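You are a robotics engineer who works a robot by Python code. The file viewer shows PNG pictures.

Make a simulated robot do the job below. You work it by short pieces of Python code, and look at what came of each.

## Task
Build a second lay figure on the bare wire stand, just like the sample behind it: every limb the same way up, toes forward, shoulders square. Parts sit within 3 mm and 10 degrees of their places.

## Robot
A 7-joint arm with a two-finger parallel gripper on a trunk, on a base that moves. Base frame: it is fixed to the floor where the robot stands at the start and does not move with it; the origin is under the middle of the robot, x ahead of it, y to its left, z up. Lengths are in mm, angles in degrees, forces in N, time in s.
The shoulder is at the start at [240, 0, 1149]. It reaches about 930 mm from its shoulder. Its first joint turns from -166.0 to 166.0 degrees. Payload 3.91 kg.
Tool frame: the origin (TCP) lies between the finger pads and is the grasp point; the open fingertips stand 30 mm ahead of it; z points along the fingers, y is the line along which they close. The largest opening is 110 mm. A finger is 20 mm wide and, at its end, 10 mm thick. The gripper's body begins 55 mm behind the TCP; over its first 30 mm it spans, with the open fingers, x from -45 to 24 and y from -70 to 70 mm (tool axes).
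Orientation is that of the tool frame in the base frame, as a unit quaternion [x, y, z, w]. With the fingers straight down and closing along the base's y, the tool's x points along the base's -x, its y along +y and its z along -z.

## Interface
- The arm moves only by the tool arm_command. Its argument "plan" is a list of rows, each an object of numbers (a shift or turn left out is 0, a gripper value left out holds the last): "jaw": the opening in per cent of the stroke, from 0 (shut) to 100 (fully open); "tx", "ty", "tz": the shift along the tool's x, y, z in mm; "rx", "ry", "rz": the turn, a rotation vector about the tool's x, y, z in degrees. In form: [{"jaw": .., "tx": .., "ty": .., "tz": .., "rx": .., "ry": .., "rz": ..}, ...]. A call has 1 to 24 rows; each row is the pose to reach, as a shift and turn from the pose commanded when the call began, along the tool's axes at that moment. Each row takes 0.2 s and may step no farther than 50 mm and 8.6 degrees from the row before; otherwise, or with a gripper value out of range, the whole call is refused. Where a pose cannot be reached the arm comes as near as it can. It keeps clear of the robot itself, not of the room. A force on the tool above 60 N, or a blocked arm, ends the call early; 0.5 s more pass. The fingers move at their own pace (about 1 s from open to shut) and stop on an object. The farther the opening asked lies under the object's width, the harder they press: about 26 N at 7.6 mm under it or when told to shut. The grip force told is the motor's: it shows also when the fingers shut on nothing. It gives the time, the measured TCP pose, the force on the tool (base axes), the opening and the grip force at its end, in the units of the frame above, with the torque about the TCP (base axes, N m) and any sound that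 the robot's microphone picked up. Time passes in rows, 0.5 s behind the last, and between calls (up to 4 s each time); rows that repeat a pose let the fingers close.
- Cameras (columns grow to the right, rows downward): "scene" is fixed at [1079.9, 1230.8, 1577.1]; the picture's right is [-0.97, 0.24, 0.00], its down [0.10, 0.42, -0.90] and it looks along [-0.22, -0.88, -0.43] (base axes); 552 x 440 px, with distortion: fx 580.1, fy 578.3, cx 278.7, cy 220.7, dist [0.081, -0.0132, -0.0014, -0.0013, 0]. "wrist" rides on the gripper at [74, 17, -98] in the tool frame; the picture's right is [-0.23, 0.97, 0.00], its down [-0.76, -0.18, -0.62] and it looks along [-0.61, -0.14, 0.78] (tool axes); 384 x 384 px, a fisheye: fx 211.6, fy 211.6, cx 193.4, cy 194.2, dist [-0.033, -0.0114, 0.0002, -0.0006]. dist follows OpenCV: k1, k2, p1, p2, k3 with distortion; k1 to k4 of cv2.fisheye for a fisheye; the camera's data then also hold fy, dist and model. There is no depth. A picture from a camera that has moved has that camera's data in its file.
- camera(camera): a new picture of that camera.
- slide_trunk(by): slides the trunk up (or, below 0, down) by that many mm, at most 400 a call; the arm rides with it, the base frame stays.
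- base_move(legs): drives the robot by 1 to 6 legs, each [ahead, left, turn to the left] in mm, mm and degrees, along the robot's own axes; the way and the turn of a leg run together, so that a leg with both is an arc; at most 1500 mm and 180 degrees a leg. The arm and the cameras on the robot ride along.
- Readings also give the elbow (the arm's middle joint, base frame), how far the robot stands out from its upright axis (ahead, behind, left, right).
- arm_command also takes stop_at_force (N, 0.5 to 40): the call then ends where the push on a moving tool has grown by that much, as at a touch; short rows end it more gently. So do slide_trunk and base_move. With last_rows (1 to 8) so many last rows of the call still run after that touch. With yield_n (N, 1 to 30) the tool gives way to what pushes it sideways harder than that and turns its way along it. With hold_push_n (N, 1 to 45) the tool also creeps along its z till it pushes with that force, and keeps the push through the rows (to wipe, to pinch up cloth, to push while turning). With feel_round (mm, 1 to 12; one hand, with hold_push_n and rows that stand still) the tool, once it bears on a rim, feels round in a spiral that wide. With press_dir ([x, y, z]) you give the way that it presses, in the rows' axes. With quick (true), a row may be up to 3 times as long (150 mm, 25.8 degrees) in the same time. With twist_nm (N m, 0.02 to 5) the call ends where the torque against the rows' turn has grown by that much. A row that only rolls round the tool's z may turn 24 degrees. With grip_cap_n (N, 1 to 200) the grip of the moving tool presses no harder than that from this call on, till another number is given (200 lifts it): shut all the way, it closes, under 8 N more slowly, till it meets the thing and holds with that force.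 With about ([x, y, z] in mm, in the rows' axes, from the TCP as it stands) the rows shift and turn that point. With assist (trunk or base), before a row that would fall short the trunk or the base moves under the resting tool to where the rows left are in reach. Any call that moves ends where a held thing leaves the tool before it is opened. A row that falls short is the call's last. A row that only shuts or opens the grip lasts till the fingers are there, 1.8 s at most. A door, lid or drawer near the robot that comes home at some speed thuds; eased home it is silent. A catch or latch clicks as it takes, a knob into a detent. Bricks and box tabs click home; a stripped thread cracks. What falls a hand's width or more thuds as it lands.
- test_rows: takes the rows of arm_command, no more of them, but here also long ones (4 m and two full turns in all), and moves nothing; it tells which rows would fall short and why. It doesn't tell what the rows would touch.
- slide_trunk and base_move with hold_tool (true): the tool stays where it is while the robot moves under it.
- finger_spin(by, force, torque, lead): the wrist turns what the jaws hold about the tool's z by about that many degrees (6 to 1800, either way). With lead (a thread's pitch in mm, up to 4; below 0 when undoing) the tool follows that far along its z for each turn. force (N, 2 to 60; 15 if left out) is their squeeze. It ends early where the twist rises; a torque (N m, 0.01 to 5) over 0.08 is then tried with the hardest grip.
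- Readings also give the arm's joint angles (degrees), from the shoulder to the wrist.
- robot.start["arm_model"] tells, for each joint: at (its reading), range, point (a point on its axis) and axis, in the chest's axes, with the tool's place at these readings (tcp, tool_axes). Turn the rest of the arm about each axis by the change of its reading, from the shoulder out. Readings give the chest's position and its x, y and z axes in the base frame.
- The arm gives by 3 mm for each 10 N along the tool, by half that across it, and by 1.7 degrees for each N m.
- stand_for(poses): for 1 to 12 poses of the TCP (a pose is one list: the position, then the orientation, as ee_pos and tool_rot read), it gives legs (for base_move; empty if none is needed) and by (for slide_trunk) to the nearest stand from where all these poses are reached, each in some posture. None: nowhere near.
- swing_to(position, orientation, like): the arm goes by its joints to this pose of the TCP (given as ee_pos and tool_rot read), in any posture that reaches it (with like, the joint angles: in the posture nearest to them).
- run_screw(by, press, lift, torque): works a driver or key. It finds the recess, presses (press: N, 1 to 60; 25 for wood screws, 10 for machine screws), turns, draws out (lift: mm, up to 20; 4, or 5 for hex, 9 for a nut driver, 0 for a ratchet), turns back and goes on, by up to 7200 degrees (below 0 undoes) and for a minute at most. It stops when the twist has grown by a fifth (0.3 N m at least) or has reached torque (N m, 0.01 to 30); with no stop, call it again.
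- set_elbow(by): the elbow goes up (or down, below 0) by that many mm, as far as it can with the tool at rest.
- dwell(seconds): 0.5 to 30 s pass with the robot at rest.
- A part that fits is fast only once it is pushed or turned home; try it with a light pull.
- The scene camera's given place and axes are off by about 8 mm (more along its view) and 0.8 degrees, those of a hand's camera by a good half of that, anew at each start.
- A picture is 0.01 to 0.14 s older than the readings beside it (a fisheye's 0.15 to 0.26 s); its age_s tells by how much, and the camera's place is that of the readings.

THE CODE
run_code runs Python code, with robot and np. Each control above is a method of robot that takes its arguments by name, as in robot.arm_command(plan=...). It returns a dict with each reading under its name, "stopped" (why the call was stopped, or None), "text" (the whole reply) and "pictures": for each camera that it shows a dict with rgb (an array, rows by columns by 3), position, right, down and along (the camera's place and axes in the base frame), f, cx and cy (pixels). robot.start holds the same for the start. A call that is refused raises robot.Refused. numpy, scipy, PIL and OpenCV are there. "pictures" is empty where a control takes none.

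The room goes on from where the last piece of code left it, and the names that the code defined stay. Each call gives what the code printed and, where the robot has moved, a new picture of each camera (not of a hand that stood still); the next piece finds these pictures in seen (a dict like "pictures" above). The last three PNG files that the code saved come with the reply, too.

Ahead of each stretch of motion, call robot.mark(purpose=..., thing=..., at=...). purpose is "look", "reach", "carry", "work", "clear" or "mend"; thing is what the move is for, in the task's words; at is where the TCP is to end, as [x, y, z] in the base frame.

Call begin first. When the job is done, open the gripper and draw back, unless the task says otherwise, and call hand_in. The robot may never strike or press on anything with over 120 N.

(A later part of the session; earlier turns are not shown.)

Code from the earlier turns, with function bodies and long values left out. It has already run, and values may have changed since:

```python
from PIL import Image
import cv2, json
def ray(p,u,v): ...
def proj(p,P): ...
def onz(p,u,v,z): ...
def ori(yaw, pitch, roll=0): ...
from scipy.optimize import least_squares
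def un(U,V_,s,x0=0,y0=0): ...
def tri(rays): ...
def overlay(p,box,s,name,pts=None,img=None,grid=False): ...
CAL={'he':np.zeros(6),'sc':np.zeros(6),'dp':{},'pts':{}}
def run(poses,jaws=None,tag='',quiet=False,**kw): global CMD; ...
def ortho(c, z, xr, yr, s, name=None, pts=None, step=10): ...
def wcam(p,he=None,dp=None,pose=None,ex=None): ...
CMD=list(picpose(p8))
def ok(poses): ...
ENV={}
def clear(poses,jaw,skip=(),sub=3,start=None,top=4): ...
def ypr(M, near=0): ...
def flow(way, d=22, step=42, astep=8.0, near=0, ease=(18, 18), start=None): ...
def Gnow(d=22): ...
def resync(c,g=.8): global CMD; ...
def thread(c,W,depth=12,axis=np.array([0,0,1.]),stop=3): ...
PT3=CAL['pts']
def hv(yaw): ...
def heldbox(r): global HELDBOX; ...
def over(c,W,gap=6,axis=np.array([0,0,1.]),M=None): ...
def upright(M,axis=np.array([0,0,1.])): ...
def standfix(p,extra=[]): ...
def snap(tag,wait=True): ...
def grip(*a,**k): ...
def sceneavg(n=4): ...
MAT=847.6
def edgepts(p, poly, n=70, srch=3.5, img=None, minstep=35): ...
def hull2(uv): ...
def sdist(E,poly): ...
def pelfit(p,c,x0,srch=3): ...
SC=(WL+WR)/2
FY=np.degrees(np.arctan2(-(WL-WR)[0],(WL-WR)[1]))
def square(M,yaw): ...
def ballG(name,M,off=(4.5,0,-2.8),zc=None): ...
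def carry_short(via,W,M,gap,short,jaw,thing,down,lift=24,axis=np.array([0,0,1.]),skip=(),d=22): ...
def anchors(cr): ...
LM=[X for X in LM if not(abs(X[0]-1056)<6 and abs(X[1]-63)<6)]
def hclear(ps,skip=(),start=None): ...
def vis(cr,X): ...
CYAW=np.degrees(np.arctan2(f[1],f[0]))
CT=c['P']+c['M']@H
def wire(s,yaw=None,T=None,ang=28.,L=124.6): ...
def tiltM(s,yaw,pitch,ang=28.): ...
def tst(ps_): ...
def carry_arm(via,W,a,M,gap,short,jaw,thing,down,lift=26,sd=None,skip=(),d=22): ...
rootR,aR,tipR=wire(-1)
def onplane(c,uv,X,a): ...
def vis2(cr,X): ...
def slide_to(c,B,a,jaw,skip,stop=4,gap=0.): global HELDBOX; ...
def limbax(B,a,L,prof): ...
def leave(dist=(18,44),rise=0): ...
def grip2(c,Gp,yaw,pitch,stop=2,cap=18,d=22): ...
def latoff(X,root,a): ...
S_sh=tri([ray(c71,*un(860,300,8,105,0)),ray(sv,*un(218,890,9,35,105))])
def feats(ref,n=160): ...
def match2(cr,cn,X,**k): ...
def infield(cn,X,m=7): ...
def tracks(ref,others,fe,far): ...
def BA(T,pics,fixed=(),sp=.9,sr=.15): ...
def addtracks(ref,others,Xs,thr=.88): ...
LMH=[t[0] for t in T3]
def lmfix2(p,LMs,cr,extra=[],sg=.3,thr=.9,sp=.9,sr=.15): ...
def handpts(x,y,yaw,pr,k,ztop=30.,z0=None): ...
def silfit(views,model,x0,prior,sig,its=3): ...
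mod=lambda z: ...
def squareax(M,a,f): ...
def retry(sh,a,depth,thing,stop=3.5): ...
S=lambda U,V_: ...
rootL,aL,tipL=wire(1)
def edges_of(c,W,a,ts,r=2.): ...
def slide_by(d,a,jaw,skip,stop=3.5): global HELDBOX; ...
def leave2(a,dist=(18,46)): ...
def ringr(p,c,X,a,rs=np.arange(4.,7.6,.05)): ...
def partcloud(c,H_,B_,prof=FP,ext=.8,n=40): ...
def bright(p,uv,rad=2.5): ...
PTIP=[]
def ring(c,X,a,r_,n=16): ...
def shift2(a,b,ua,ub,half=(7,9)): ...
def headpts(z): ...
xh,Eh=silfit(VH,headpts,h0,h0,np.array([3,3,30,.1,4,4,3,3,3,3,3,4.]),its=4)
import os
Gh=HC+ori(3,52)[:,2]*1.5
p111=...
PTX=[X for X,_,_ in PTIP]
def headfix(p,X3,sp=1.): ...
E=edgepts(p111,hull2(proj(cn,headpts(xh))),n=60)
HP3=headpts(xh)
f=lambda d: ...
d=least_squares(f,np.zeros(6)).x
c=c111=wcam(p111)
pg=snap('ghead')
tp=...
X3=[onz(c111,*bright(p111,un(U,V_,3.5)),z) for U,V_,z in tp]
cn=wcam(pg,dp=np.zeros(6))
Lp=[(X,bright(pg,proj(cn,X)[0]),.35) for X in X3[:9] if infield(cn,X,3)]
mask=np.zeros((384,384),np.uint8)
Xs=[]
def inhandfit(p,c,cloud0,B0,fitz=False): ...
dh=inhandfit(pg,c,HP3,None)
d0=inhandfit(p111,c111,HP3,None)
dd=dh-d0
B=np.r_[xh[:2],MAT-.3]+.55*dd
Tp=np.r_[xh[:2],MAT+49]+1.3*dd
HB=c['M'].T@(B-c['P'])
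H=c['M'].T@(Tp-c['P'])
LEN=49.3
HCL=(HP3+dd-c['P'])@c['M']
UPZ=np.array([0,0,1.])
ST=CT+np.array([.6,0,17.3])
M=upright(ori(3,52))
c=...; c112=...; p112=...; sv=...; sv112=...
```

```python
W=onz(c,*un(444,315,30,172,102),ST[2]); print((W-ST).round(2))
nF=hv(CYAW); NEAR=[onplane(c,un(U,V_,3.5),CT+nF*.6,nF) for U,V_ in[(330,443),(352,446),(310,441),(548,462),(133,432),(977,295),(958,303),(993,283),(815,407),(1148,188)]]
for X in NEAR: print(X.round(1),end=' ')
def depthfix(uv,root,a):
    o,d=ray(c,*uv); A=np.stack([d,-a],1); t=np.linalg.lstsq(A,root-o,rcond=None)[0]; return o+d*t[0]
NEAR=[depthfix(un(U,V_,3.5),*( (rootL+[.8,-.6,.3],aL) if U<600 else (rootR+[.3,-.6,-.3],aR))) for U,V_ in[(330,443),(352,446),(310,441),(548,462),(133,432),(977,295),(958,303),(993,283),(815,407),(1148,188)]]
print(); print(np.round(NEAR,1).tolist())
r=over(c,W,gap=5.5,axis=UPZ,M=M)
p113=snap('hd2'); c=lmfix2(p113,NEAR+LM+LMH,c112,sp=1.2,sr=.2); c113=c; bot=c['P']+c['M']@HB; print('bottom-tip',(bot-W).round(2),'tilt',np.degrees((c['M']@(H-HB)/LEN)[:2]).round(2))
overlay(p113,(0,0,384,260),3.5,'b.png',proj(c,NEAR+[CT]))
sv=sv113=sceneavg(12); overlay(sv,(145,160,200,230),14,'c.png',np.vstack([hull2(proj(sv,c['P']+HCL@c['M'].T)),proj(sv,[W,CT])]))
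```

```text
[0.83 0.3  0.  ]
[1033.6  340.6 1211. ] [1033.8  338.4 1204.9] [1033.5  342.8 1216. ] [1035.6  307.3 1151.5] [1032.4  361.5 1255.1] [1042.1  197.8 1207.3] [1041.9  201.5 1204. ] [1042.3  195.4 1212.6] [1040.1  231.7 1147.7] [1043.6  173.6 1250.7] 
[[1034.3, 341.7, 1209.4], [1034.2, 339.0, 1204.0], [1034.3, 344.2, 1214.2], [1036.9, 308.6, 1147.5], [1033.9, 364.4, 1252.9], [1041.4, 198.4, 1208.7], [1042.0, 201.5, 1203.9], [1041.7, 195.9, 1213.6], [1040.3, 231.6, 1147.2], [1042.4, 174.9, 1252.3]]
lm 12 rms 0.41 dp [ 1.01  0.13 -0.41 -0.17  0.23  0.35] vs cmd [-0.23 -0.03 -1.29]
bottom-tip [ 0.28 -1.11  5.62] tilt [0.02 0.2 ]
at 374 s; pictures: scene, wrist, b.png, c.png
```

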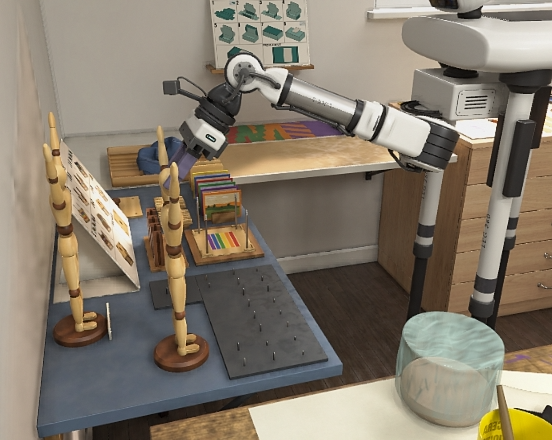

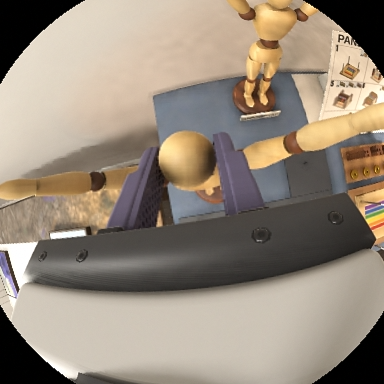

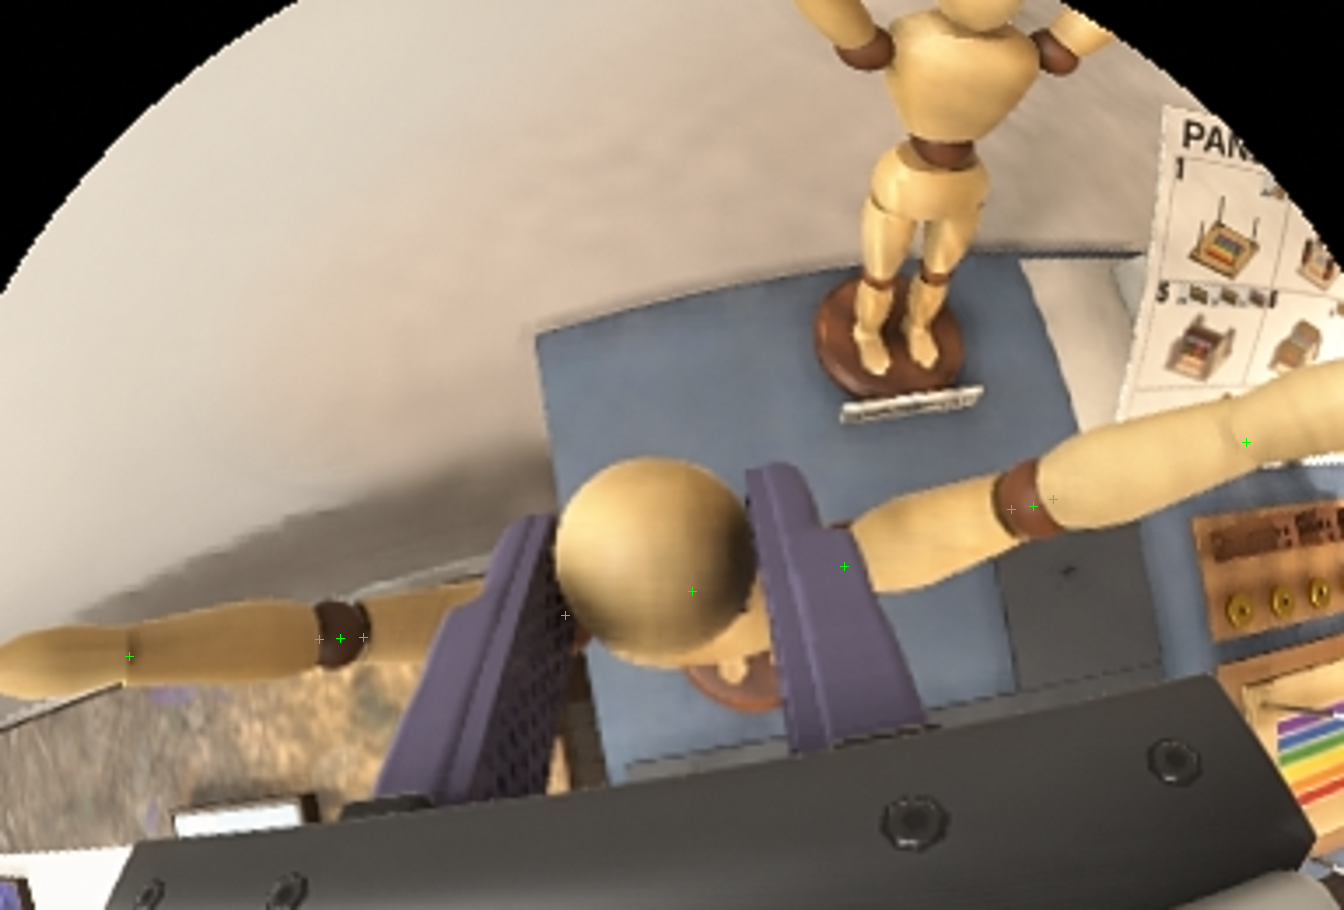

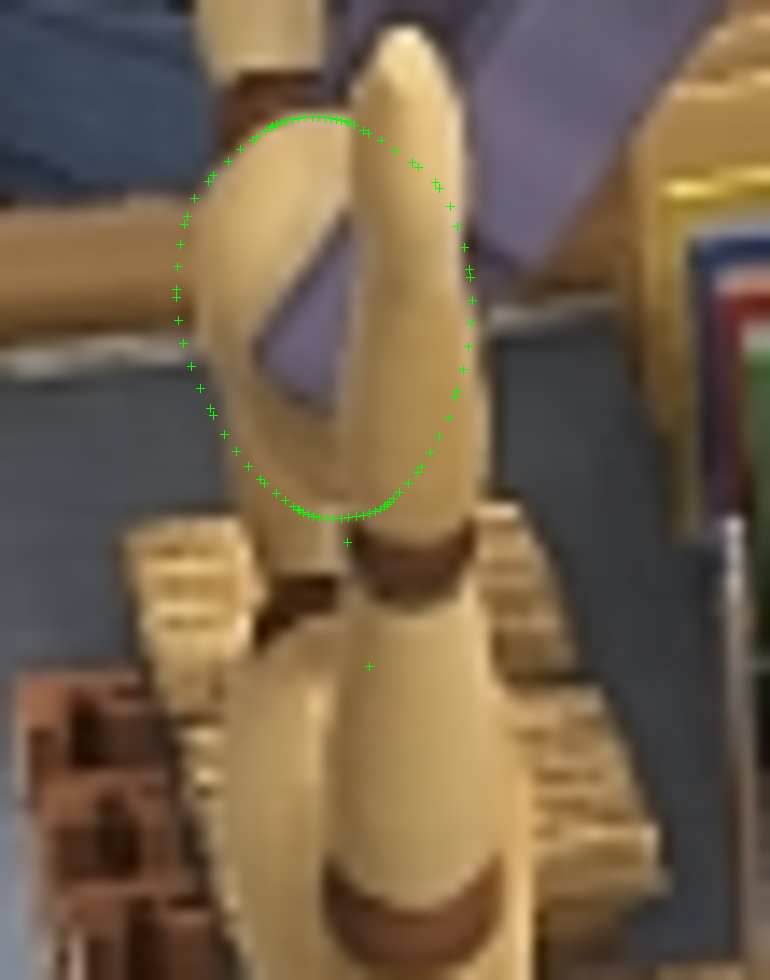

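```python
def rep(n,cq): b=cq['P']+cq['M']@HB; print(n,(b-W).round(2))
rep('reading',wcam(p113,dp=CAL['dp']['hd1']))
mask=np.zeros((384,384),np.uint8); cv2.circle(mask,(193,194),200,255,-1); mask[196:]=0
FAR=[onz(c112,*un(U,V_,3.5),z) for U,V_,z in[(533,290,840),(1057,507,860),(980,468,847),(1120,456,847),(1228,550,858),(1272,545,858),(1183,461,850)]]+[onplane(c112,un(U,V_,3.5),S_sh[0],hv(3)) for U,V_ in[(912,90),(856,227),(912,221),(902,158),(843,143),(958,135)]]+[onz(c112,*un(U,V_,3.5),868) for U,V_ in[(860,303)]]
cf=lmfix2(p113,FAR,c112,sp=1.2,sr=.15); rep('far',cf)
for Xt in([0,-25,0],[0,-30,-25],[0,-50,-75]):
    print(shift2(sv112,sv113,proj(sv,c112['P']+c112['M']@np.array(Xt))[0],proj(sv,cf['P']+cf['M']@np.array(Xt))[0],half=(5,5)))
EL=depthfix(un(330,443,3.5),rootL+[.8,-.6,.3],aL); ER=depthfix(un(977,295,3.5),rootR+[.3,-.6,-.3],aR) if False else NEAR[5]; EL=NEAR[0]
Wd=Image.new('RGB',(1200,1200))
for i,(p_,cq) in enumerate(((p112,c112),(p113,cf))):
    for j,(X,a) in enumerate(((EL,aL),(ER,aR))):
        u,v=proj(cq,X)[0]; n=X-cq['position']; n/=np.linalg.norm(n); overlay(p_,(int(u)-15,int(v)-15,int(u)+15,int(v)+15),20,'t.png',np.vstack([ring(cq,X,n,7.9,24),ring(cq,X+a*6.6,a,7.,16)])); Wd.paste(Image.open('t.png'),(600*j,600*i))
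Wd.save('a.png'); os.remove('t.png')
```

```text
reading [-0.59 -1.    5.77]
lm 4 rms 0.14 dp [-0.35 -0.3  -0.85  0.06  0.02  0.06] vs cmd [-1.59 -0.46 -1.73]
far [-0.91 -1.43  5.22]
[34.37  1.5   1.44]
[ 3.06 -1.    0.25]
[ 4.02 -0.62 -0.38]
at 374 s; pictures: a.png
```

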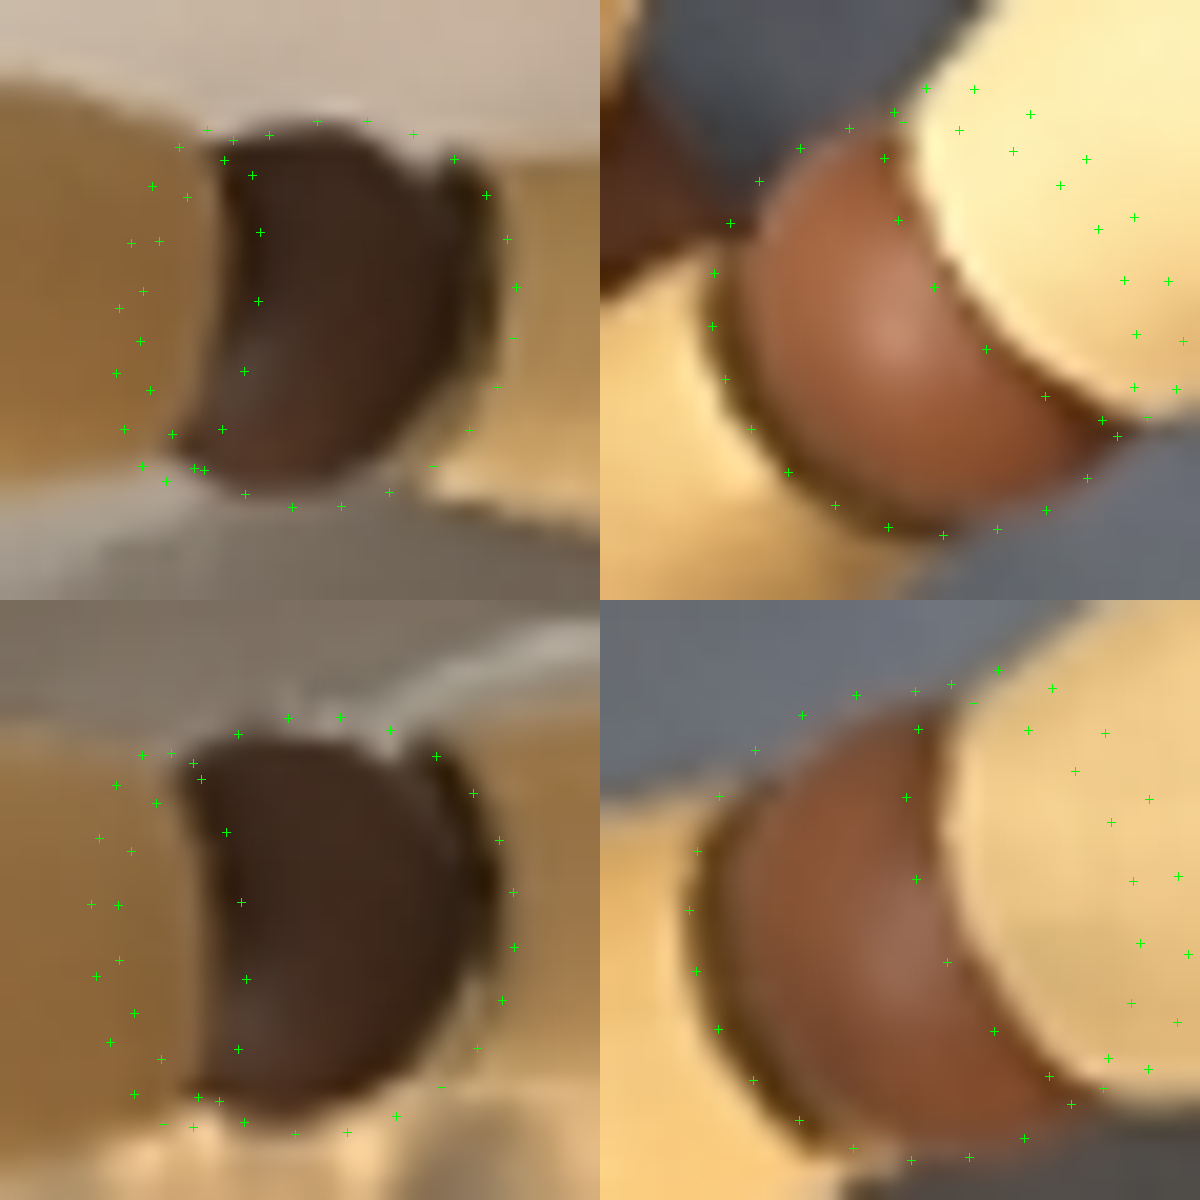

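```python
c=wcam(p113); bot=c['P']+c['M']@HB; W2=np.r_[bot[:2]+[.2,1.15],W[2]]
r=thread(c,W2,depth=16.8,axis=UPZ,stop=3.5)
p114=snap('hd3',wait=False); c113=c; c=lmfix2(p114,NEAR+FAR+LM+LMH,c113,sp=1.2,sr=.2); bot=c['P']+c['M']@HB; print('bottom-tip',(bot-W2).round(2))
sv=sceneavg(10); overlay(sv,(145,160,200,230),14,'c.png',np.vstack([hull2(proj(sv,c['P']+HCL@c['M'].T)),proj(sv,[W,CT])]))
```

```text
lateral [0.2  1.15 0.  ] gap 5.2
t 375.9 ee [1026.2, 270.5, 1209.7] err [-1.1  0.2  0.5] [ 0.  -0.3 -0.2] F [0.3, -0.4, -1.0] [0.01, -0.01, 0.03] jaw 34.3 15.0 q [-69, 106, 74, 79, 88, 72, -16] elb [565.0, 309.0, 1249.0] chest [310.6, 0.7, 1144.8] ["joints allow a turn about the tool's z of: [180.0, -150.0]"]
lm 47 rms 0.33 dp [-0.57  0.13 -1.72  0.07 -0.12  0.05] vs cmd [-1.39 -0.26 -1.07]
bottom-tip [  0.24   0.23 -16.13]
at 376 s; pictures: scene, wrist, c.png
```

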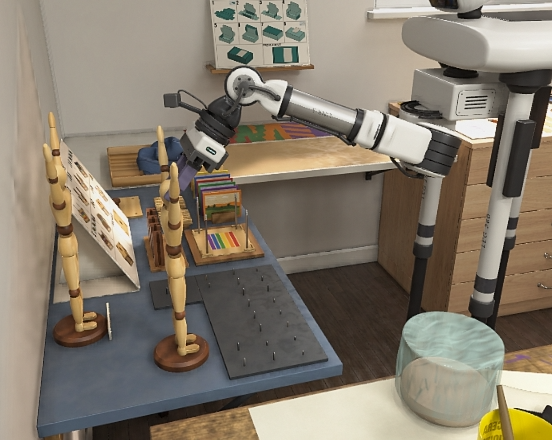

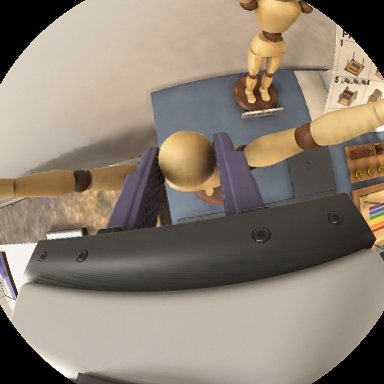

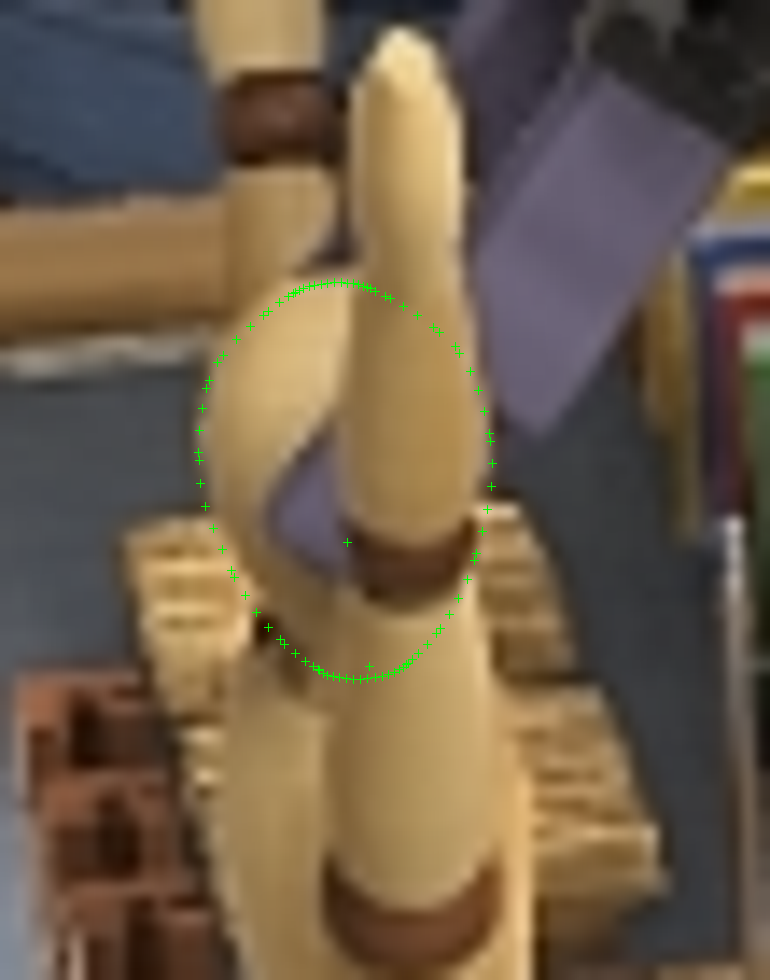

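```python
HELDBOX={}; ENV['headOn']=c['P']+HCL@c['M'].T
G=Gnow(); y0=ypr(CMD[1]); h=hv(y0[0])
ps=flow([(G-h*20,*y0),(G-h*50+[0,0,2],*y0),(np.array([868,262,1240.]),3,19,0)],ease=(12,14)); jw=[47]*4+[80]*(len(ps)-4)
if min(clear(ps[:4],47,skip=('spine',)),clear(ps[4:],80,start=ps[3]))>0 and ok(ps):
    robot.mark(purpose='clear',thing='head',at=ps[-1][0].tolist())
    run([tuple(CMD)],jaws=47,quiet=True); r=run(ps,jaws=jw)
    p115=snap('end'); overlay(p115,(90,0,300,230),5,'a.png')
    sv=sceneavg(12); overlay(sv,(30,100,230,385),4,'c.png')
```

```text
clear [('headOn', (5.2, 'fR', 0.08)), ('uL', (9.5, 'fR', 0.0)), ('uR', (10.2, 'fL', 0.0)), ('chest', (16.5, 'fL', 0.0))]
clear [('headOn', (101.7, 'fR', 0.0)), ('uL', (103.5, 'fR', 0.0)), ('eL', (103.6, 'fR', 0.0)), ('uR', (103.9, 'fL', 0.0))]
t 378.6 ee [846.3, 261.5, 1246.7] err [-0.9  0.6 -0.5] [-0.2 -0.3  0.1] F [0.5, -0.6, 0.7] [-0.01, 0.05, 0.01] jaw 79.5 0.2 q [-105, 88, 60, 126, 107, 51, -33] elb [344.0, 358.0, 1153.0] chest [310.5, 0.7, 1144.8] ["joints allow a turn about the tool's z of: [150.0, -180.0]"]
at 379 s; pictures: scene, wrist, a.png, c.png
```

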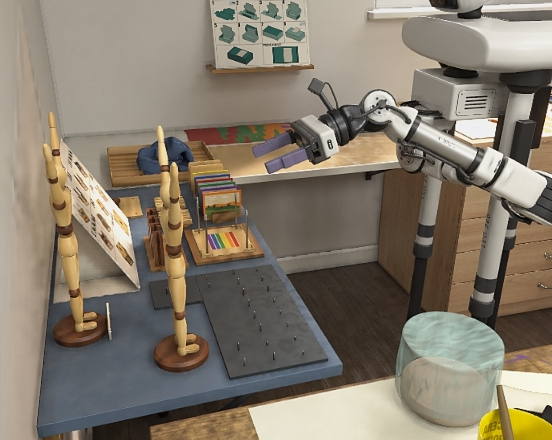

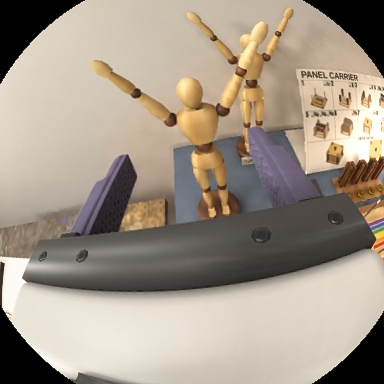

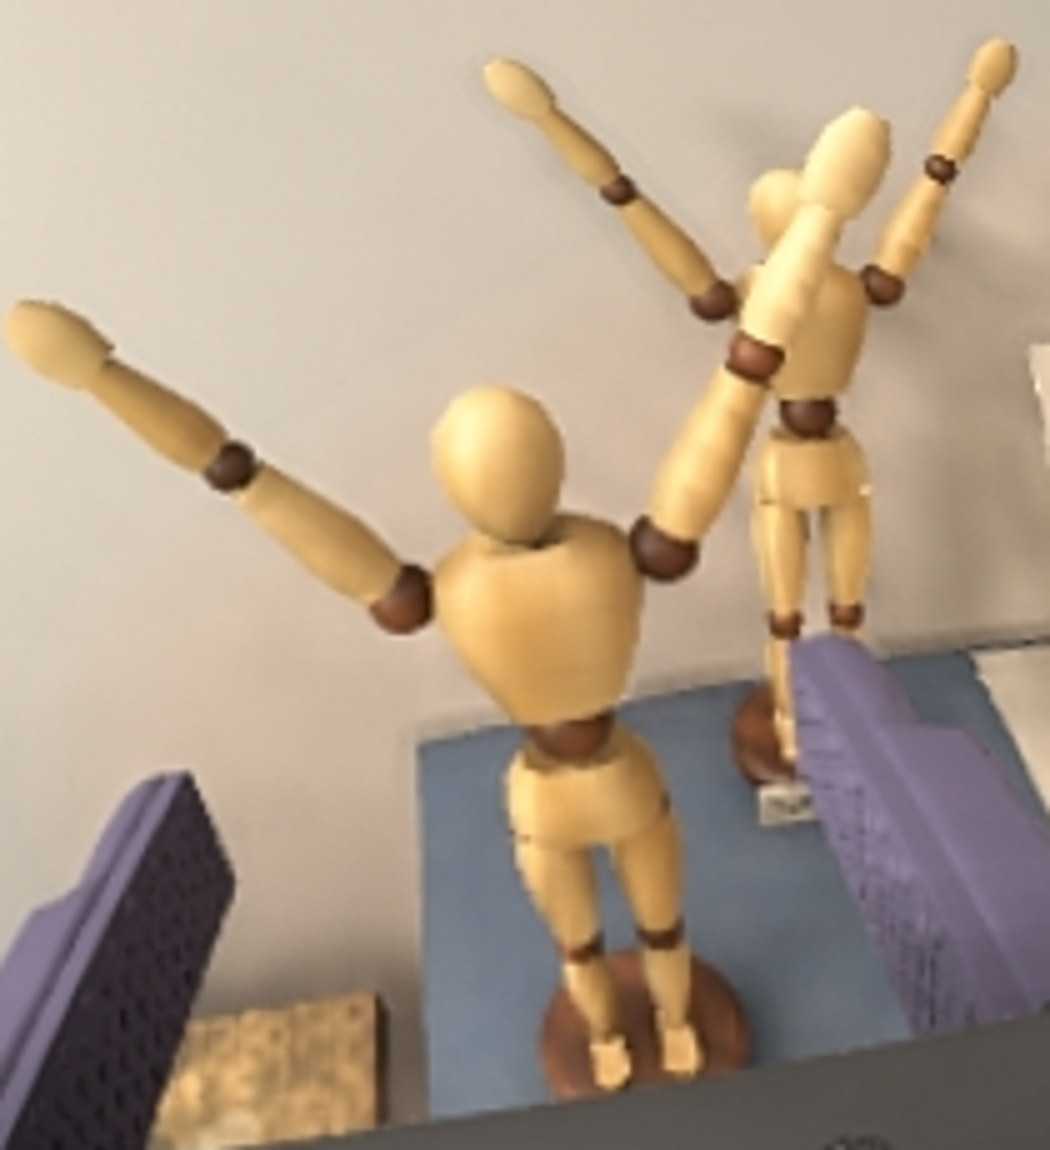

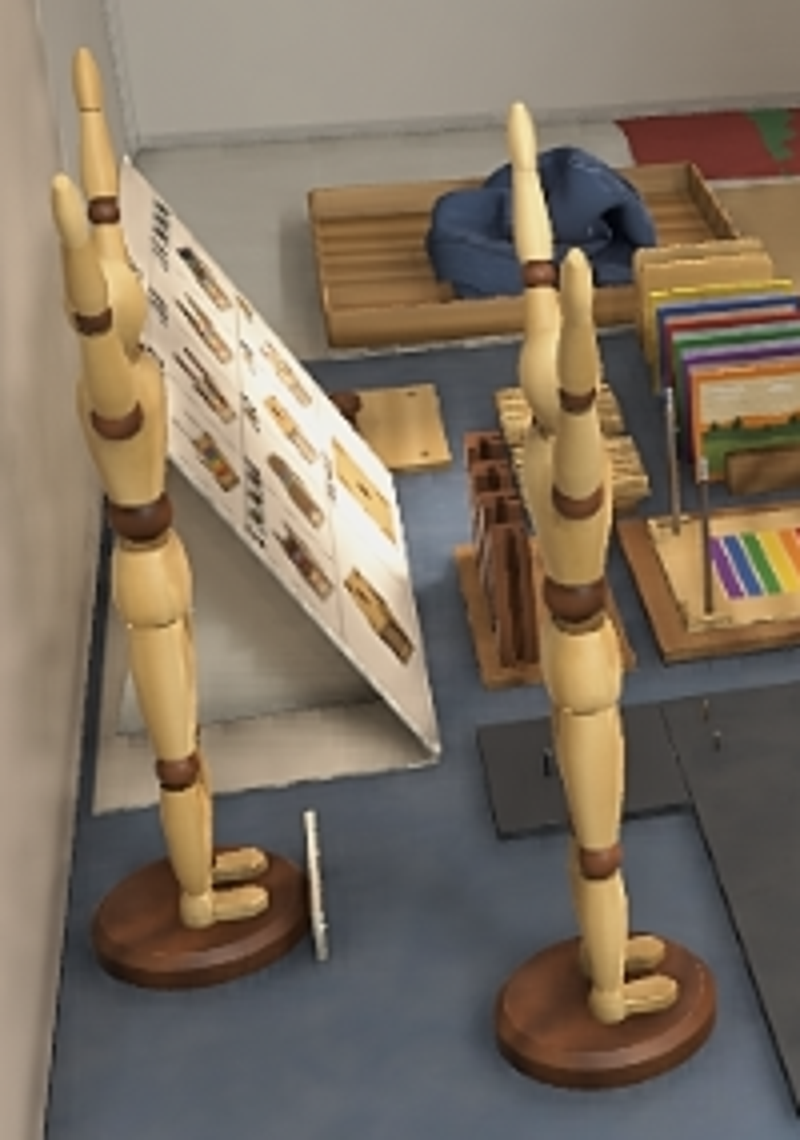

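```python
ims=[robot.camera(camera='wrist')['pictures']['wrist']['rgb'] for _ in range(6)]
c=wcam(p115); c['rgb']=np.mean(ims,0).round().astype(np.uint8)
Wp=lambda U,V_: ray(c,*un(U,V_,5,90,0)); Sp=lambda U,V_: ray(sv,*un(U,V_,4,30,100))
J={'handL tip':((14,312),(576,253),(488,66),(60,177)),'elbowL':((231,466),(577,398),(617,189),(92,319)),'shoulderL':((401,598),(578,496),(712,298),(116,417)),'handR tip':((868,113),(518,106),(1000,42),(82,51)),'elbowR':((755,355),(540,272),(939,168),(104,210)),'waist':((571,722),(577,592),(808,412),(139,517)),'kneeL':((584,945),(600,860),(785,622),(178,769))}
out={}
for k,(a,b,a2,b2) in J.items():
    X,e=tri([Wp(*a),Sp(*b)]); Y,e2=tri([Wp(*a2),Sp(*b2)]); out[k]=(X,Y)
m0=np.r_[SC,0]; s0=np.r_[out['waist'][1][:2],0]
for k,(X,Y) in out.items(): print(k,'mine',(X-m0).round(1),'sample',(Y-s0).round(1))
for i,n in enumerate(('mine','sample')):
    d=out['handL tip'][i]-out['handR tip'][i]; e=out['elbowL'][i]-out['elbowR'][i]; print(n,'shoulder yaw',np.degrees(np.arctan2(-d[0],d[1])).round(1),np.degrees(np.arctan2(-e[0],e[1])).round(1))
def front(c,ctr,yaw,s=2.4):
    ls=np.arange(135,-135,-1/s); zs=np.arange(1300,840,-1/s); L,Z=np.meshgrid(ls,zs); X=np.r_[ctr[:2],0]+L.reshape(-1,1)*hv(yaw+90)+Z.reshape(-1,1)*[0,0,1]
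    uv=proj(c,X).astype(np.float32); return cv2.remap(c['rgb'],uv[:,0].reshape(L.shape),uv[:,1].reshape(L.shape),cv2.INTER_CUBIC)
Image.fromarray(np.hstack([front(c,SC,FY),front(c,s0,FY)])).save('a.png')
print(robot.dwell(seconds=1)['text'][:200])
```

```text
Traceback (most recent call last):
  File "code188", line 9, in <module>
    for k,(X,Y) in out.items(): print(k,'mine',(X-m0).round(1),'sample',(Y-s0).round(1))
                                                ~^~~
ValueError: operands could not be broadcast together with shapes (3,) (4,)
at 379 s; pictures: none, as the robot has not moved
```

```python
m0=np.r_[SC[:2],0]
for k,(X,Y) in out.items(): print(k,'mine',(X-m0).round(1),'sample',(Y-s0).round(1))
for i,n in enumerate(('mine','sample')):
    d=out['handL tip'][i]-out['handR tip'][i]; e=out['elbowL'][i]-out['elbowR'][i]; print(n,'shoulder yaw',np.degrees(np.arctan2(-d[0],d[1])).round(1),np.degrees(np.arctan2(-e[0],e[1])).round(1))
def front(c,ctr,yaw,s=2.4):
    ls=np.arange(135,-135,-1/s); zs=np.arange(1300,840,-1/s); L,Z=np.meshgrid(ls,zs); X=np.r_[ctr[:2],0]+L.reshape(-1,1)*hv(yaw+90)+Z.reshape(-1,1)*[0,0,1]
    uv=proj(c,X).astype(np.float32); return cv2.remap(c['rgb'],uv[:,0].reshape(L.shape),uv[:,1].reshape(L.shape),cv2.INTER_CUBIC)
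Image.fromarray(np.hstack([front(c,SC,FY),front(c,s0,FY)])).save('a.png')
ortho(wcam(p111),866,(985,1075),(225,320),8,'b.png')
st=robot.start['pictures']['scene']['rgb']; Image.fromarray(np.hstack([st,sv['rgb']])).resize((1656,660),Image.BICUBIC).save('c.png')
```

```text
handL tip mine [  -6.   108.4 1282.2] sample [  -8.9  111.6 1284.4]
elbowL mine [  -2.9   73.4 1209.5] sample [  -5.4   73.4 1211.7]
shoulderL mine [  -2.    41.  1149.4] sample [  -3.4   40.5 1150.9]
handR tip mine [   3.9 -109.3 1281.6] sample [   4.7 -107.3 1283.3]
elbowR mine [   1.5  -72.6 1211.9] sample [   2.2  -71.7 1213.4]
waist mine [   0.     0.4 1081.9] sample [   0.     0.  1081.2]
kneeL mine [ -0.7  17.8 945.3] sample [ -1.9  18.4 947.2]
mine shoulder yaw 2.6 1.7
sample shoulder yaw 3.6 3.0
at 379 s; pictures: a.png, b.png, c.png
```

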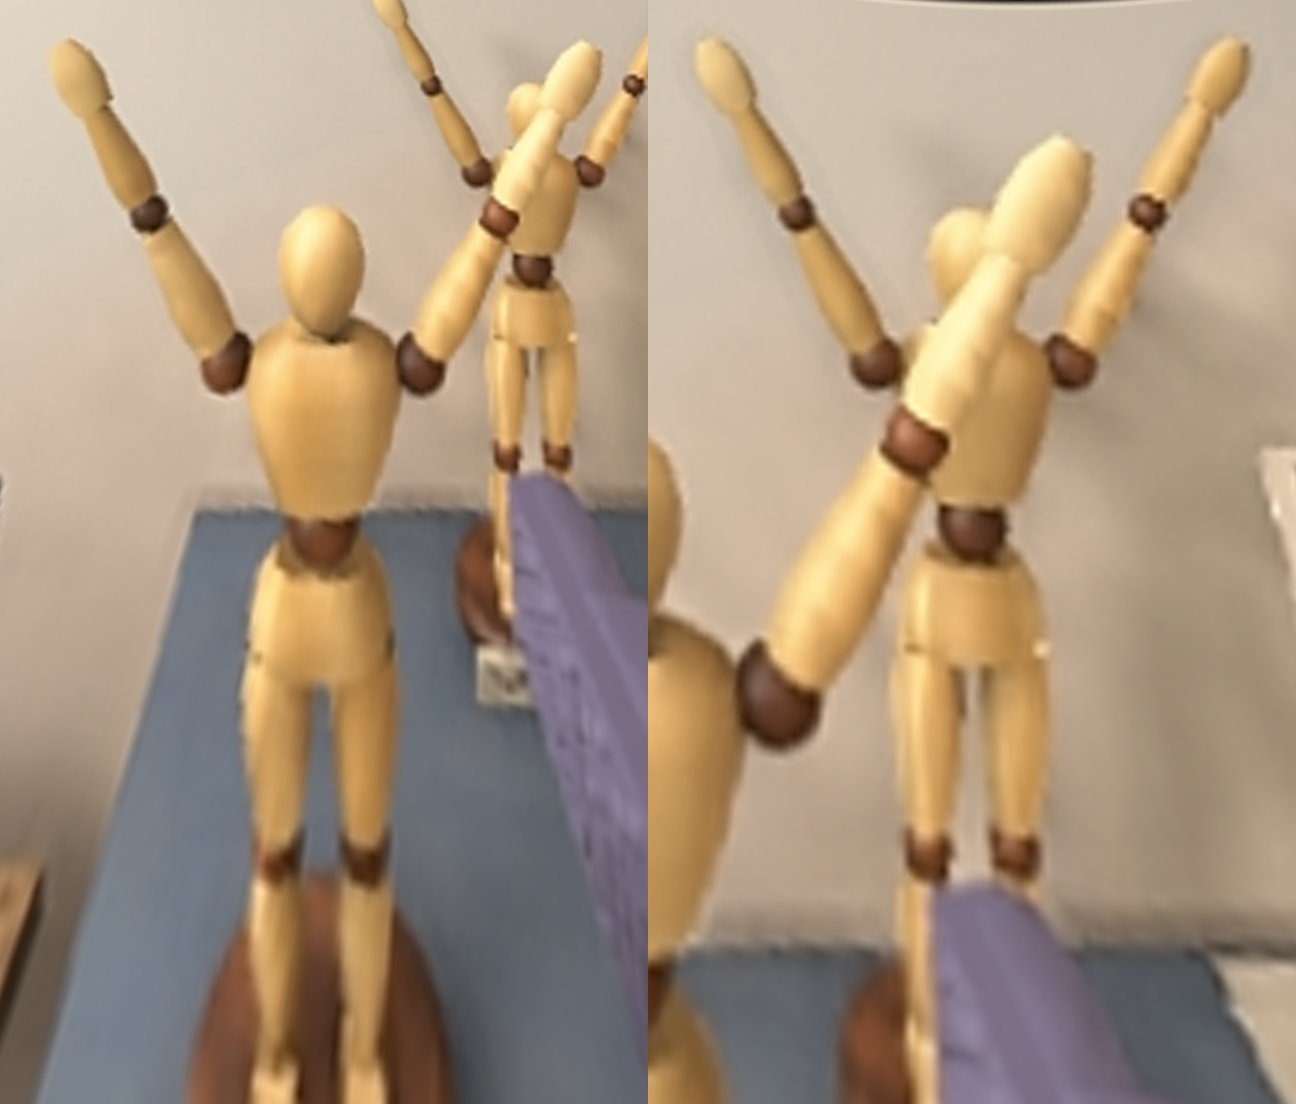

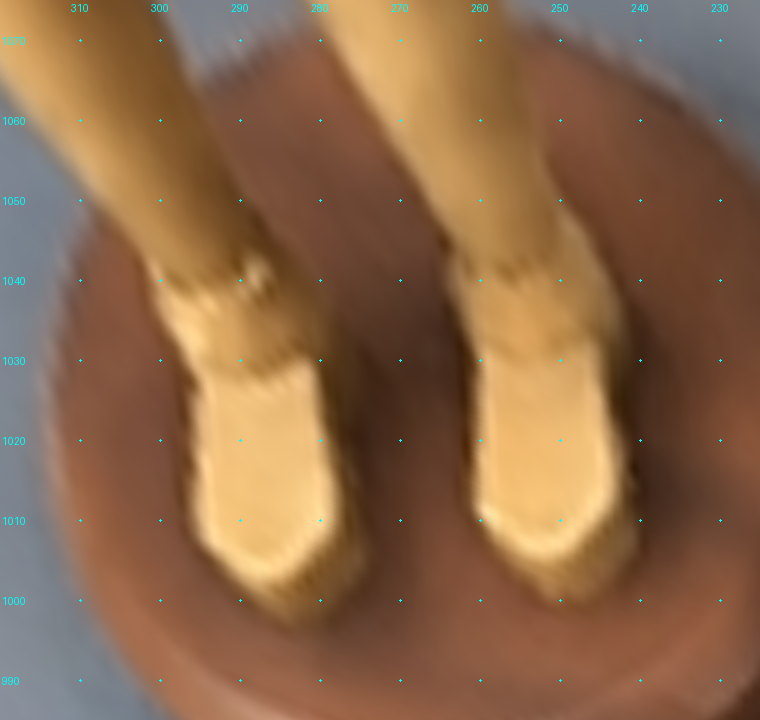

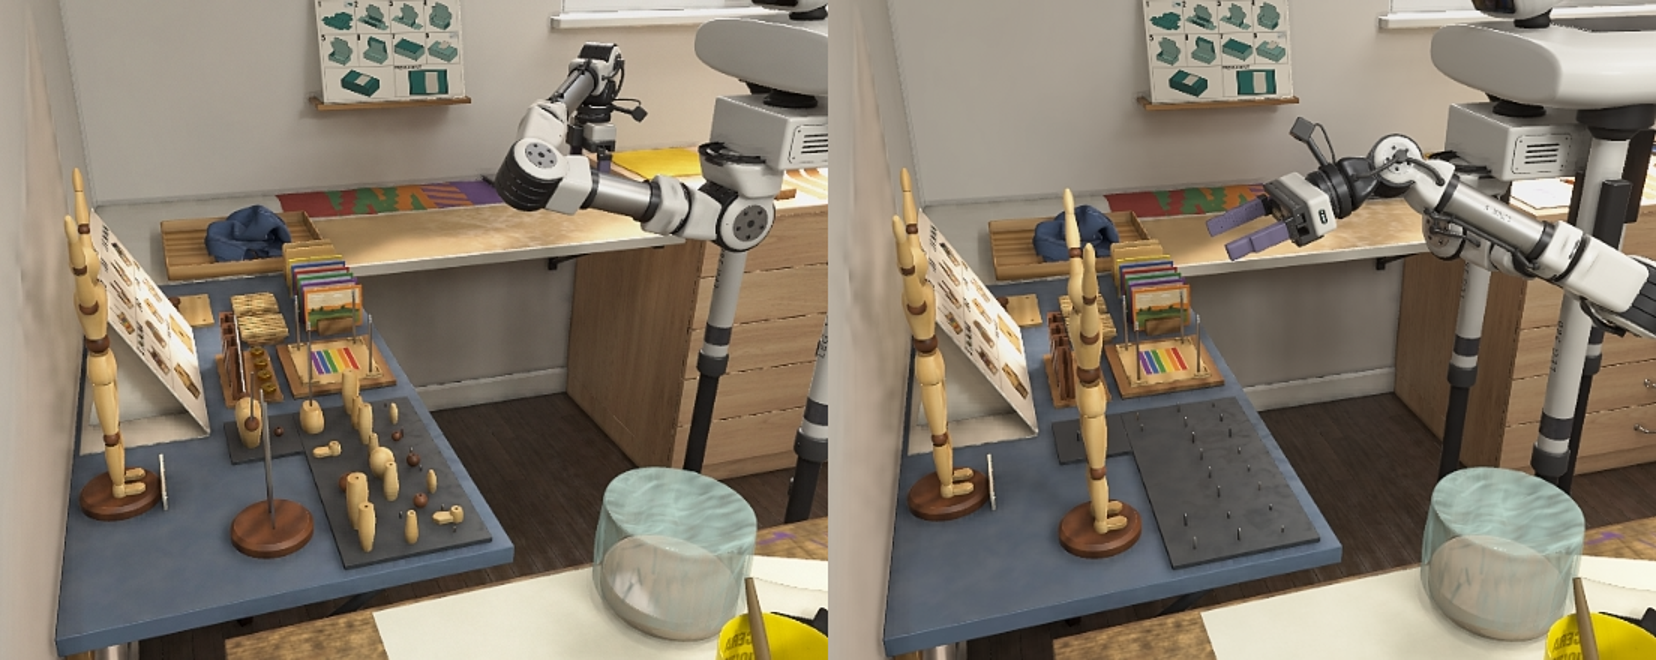

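Request:
hand_in()

```text
Handed in.
```

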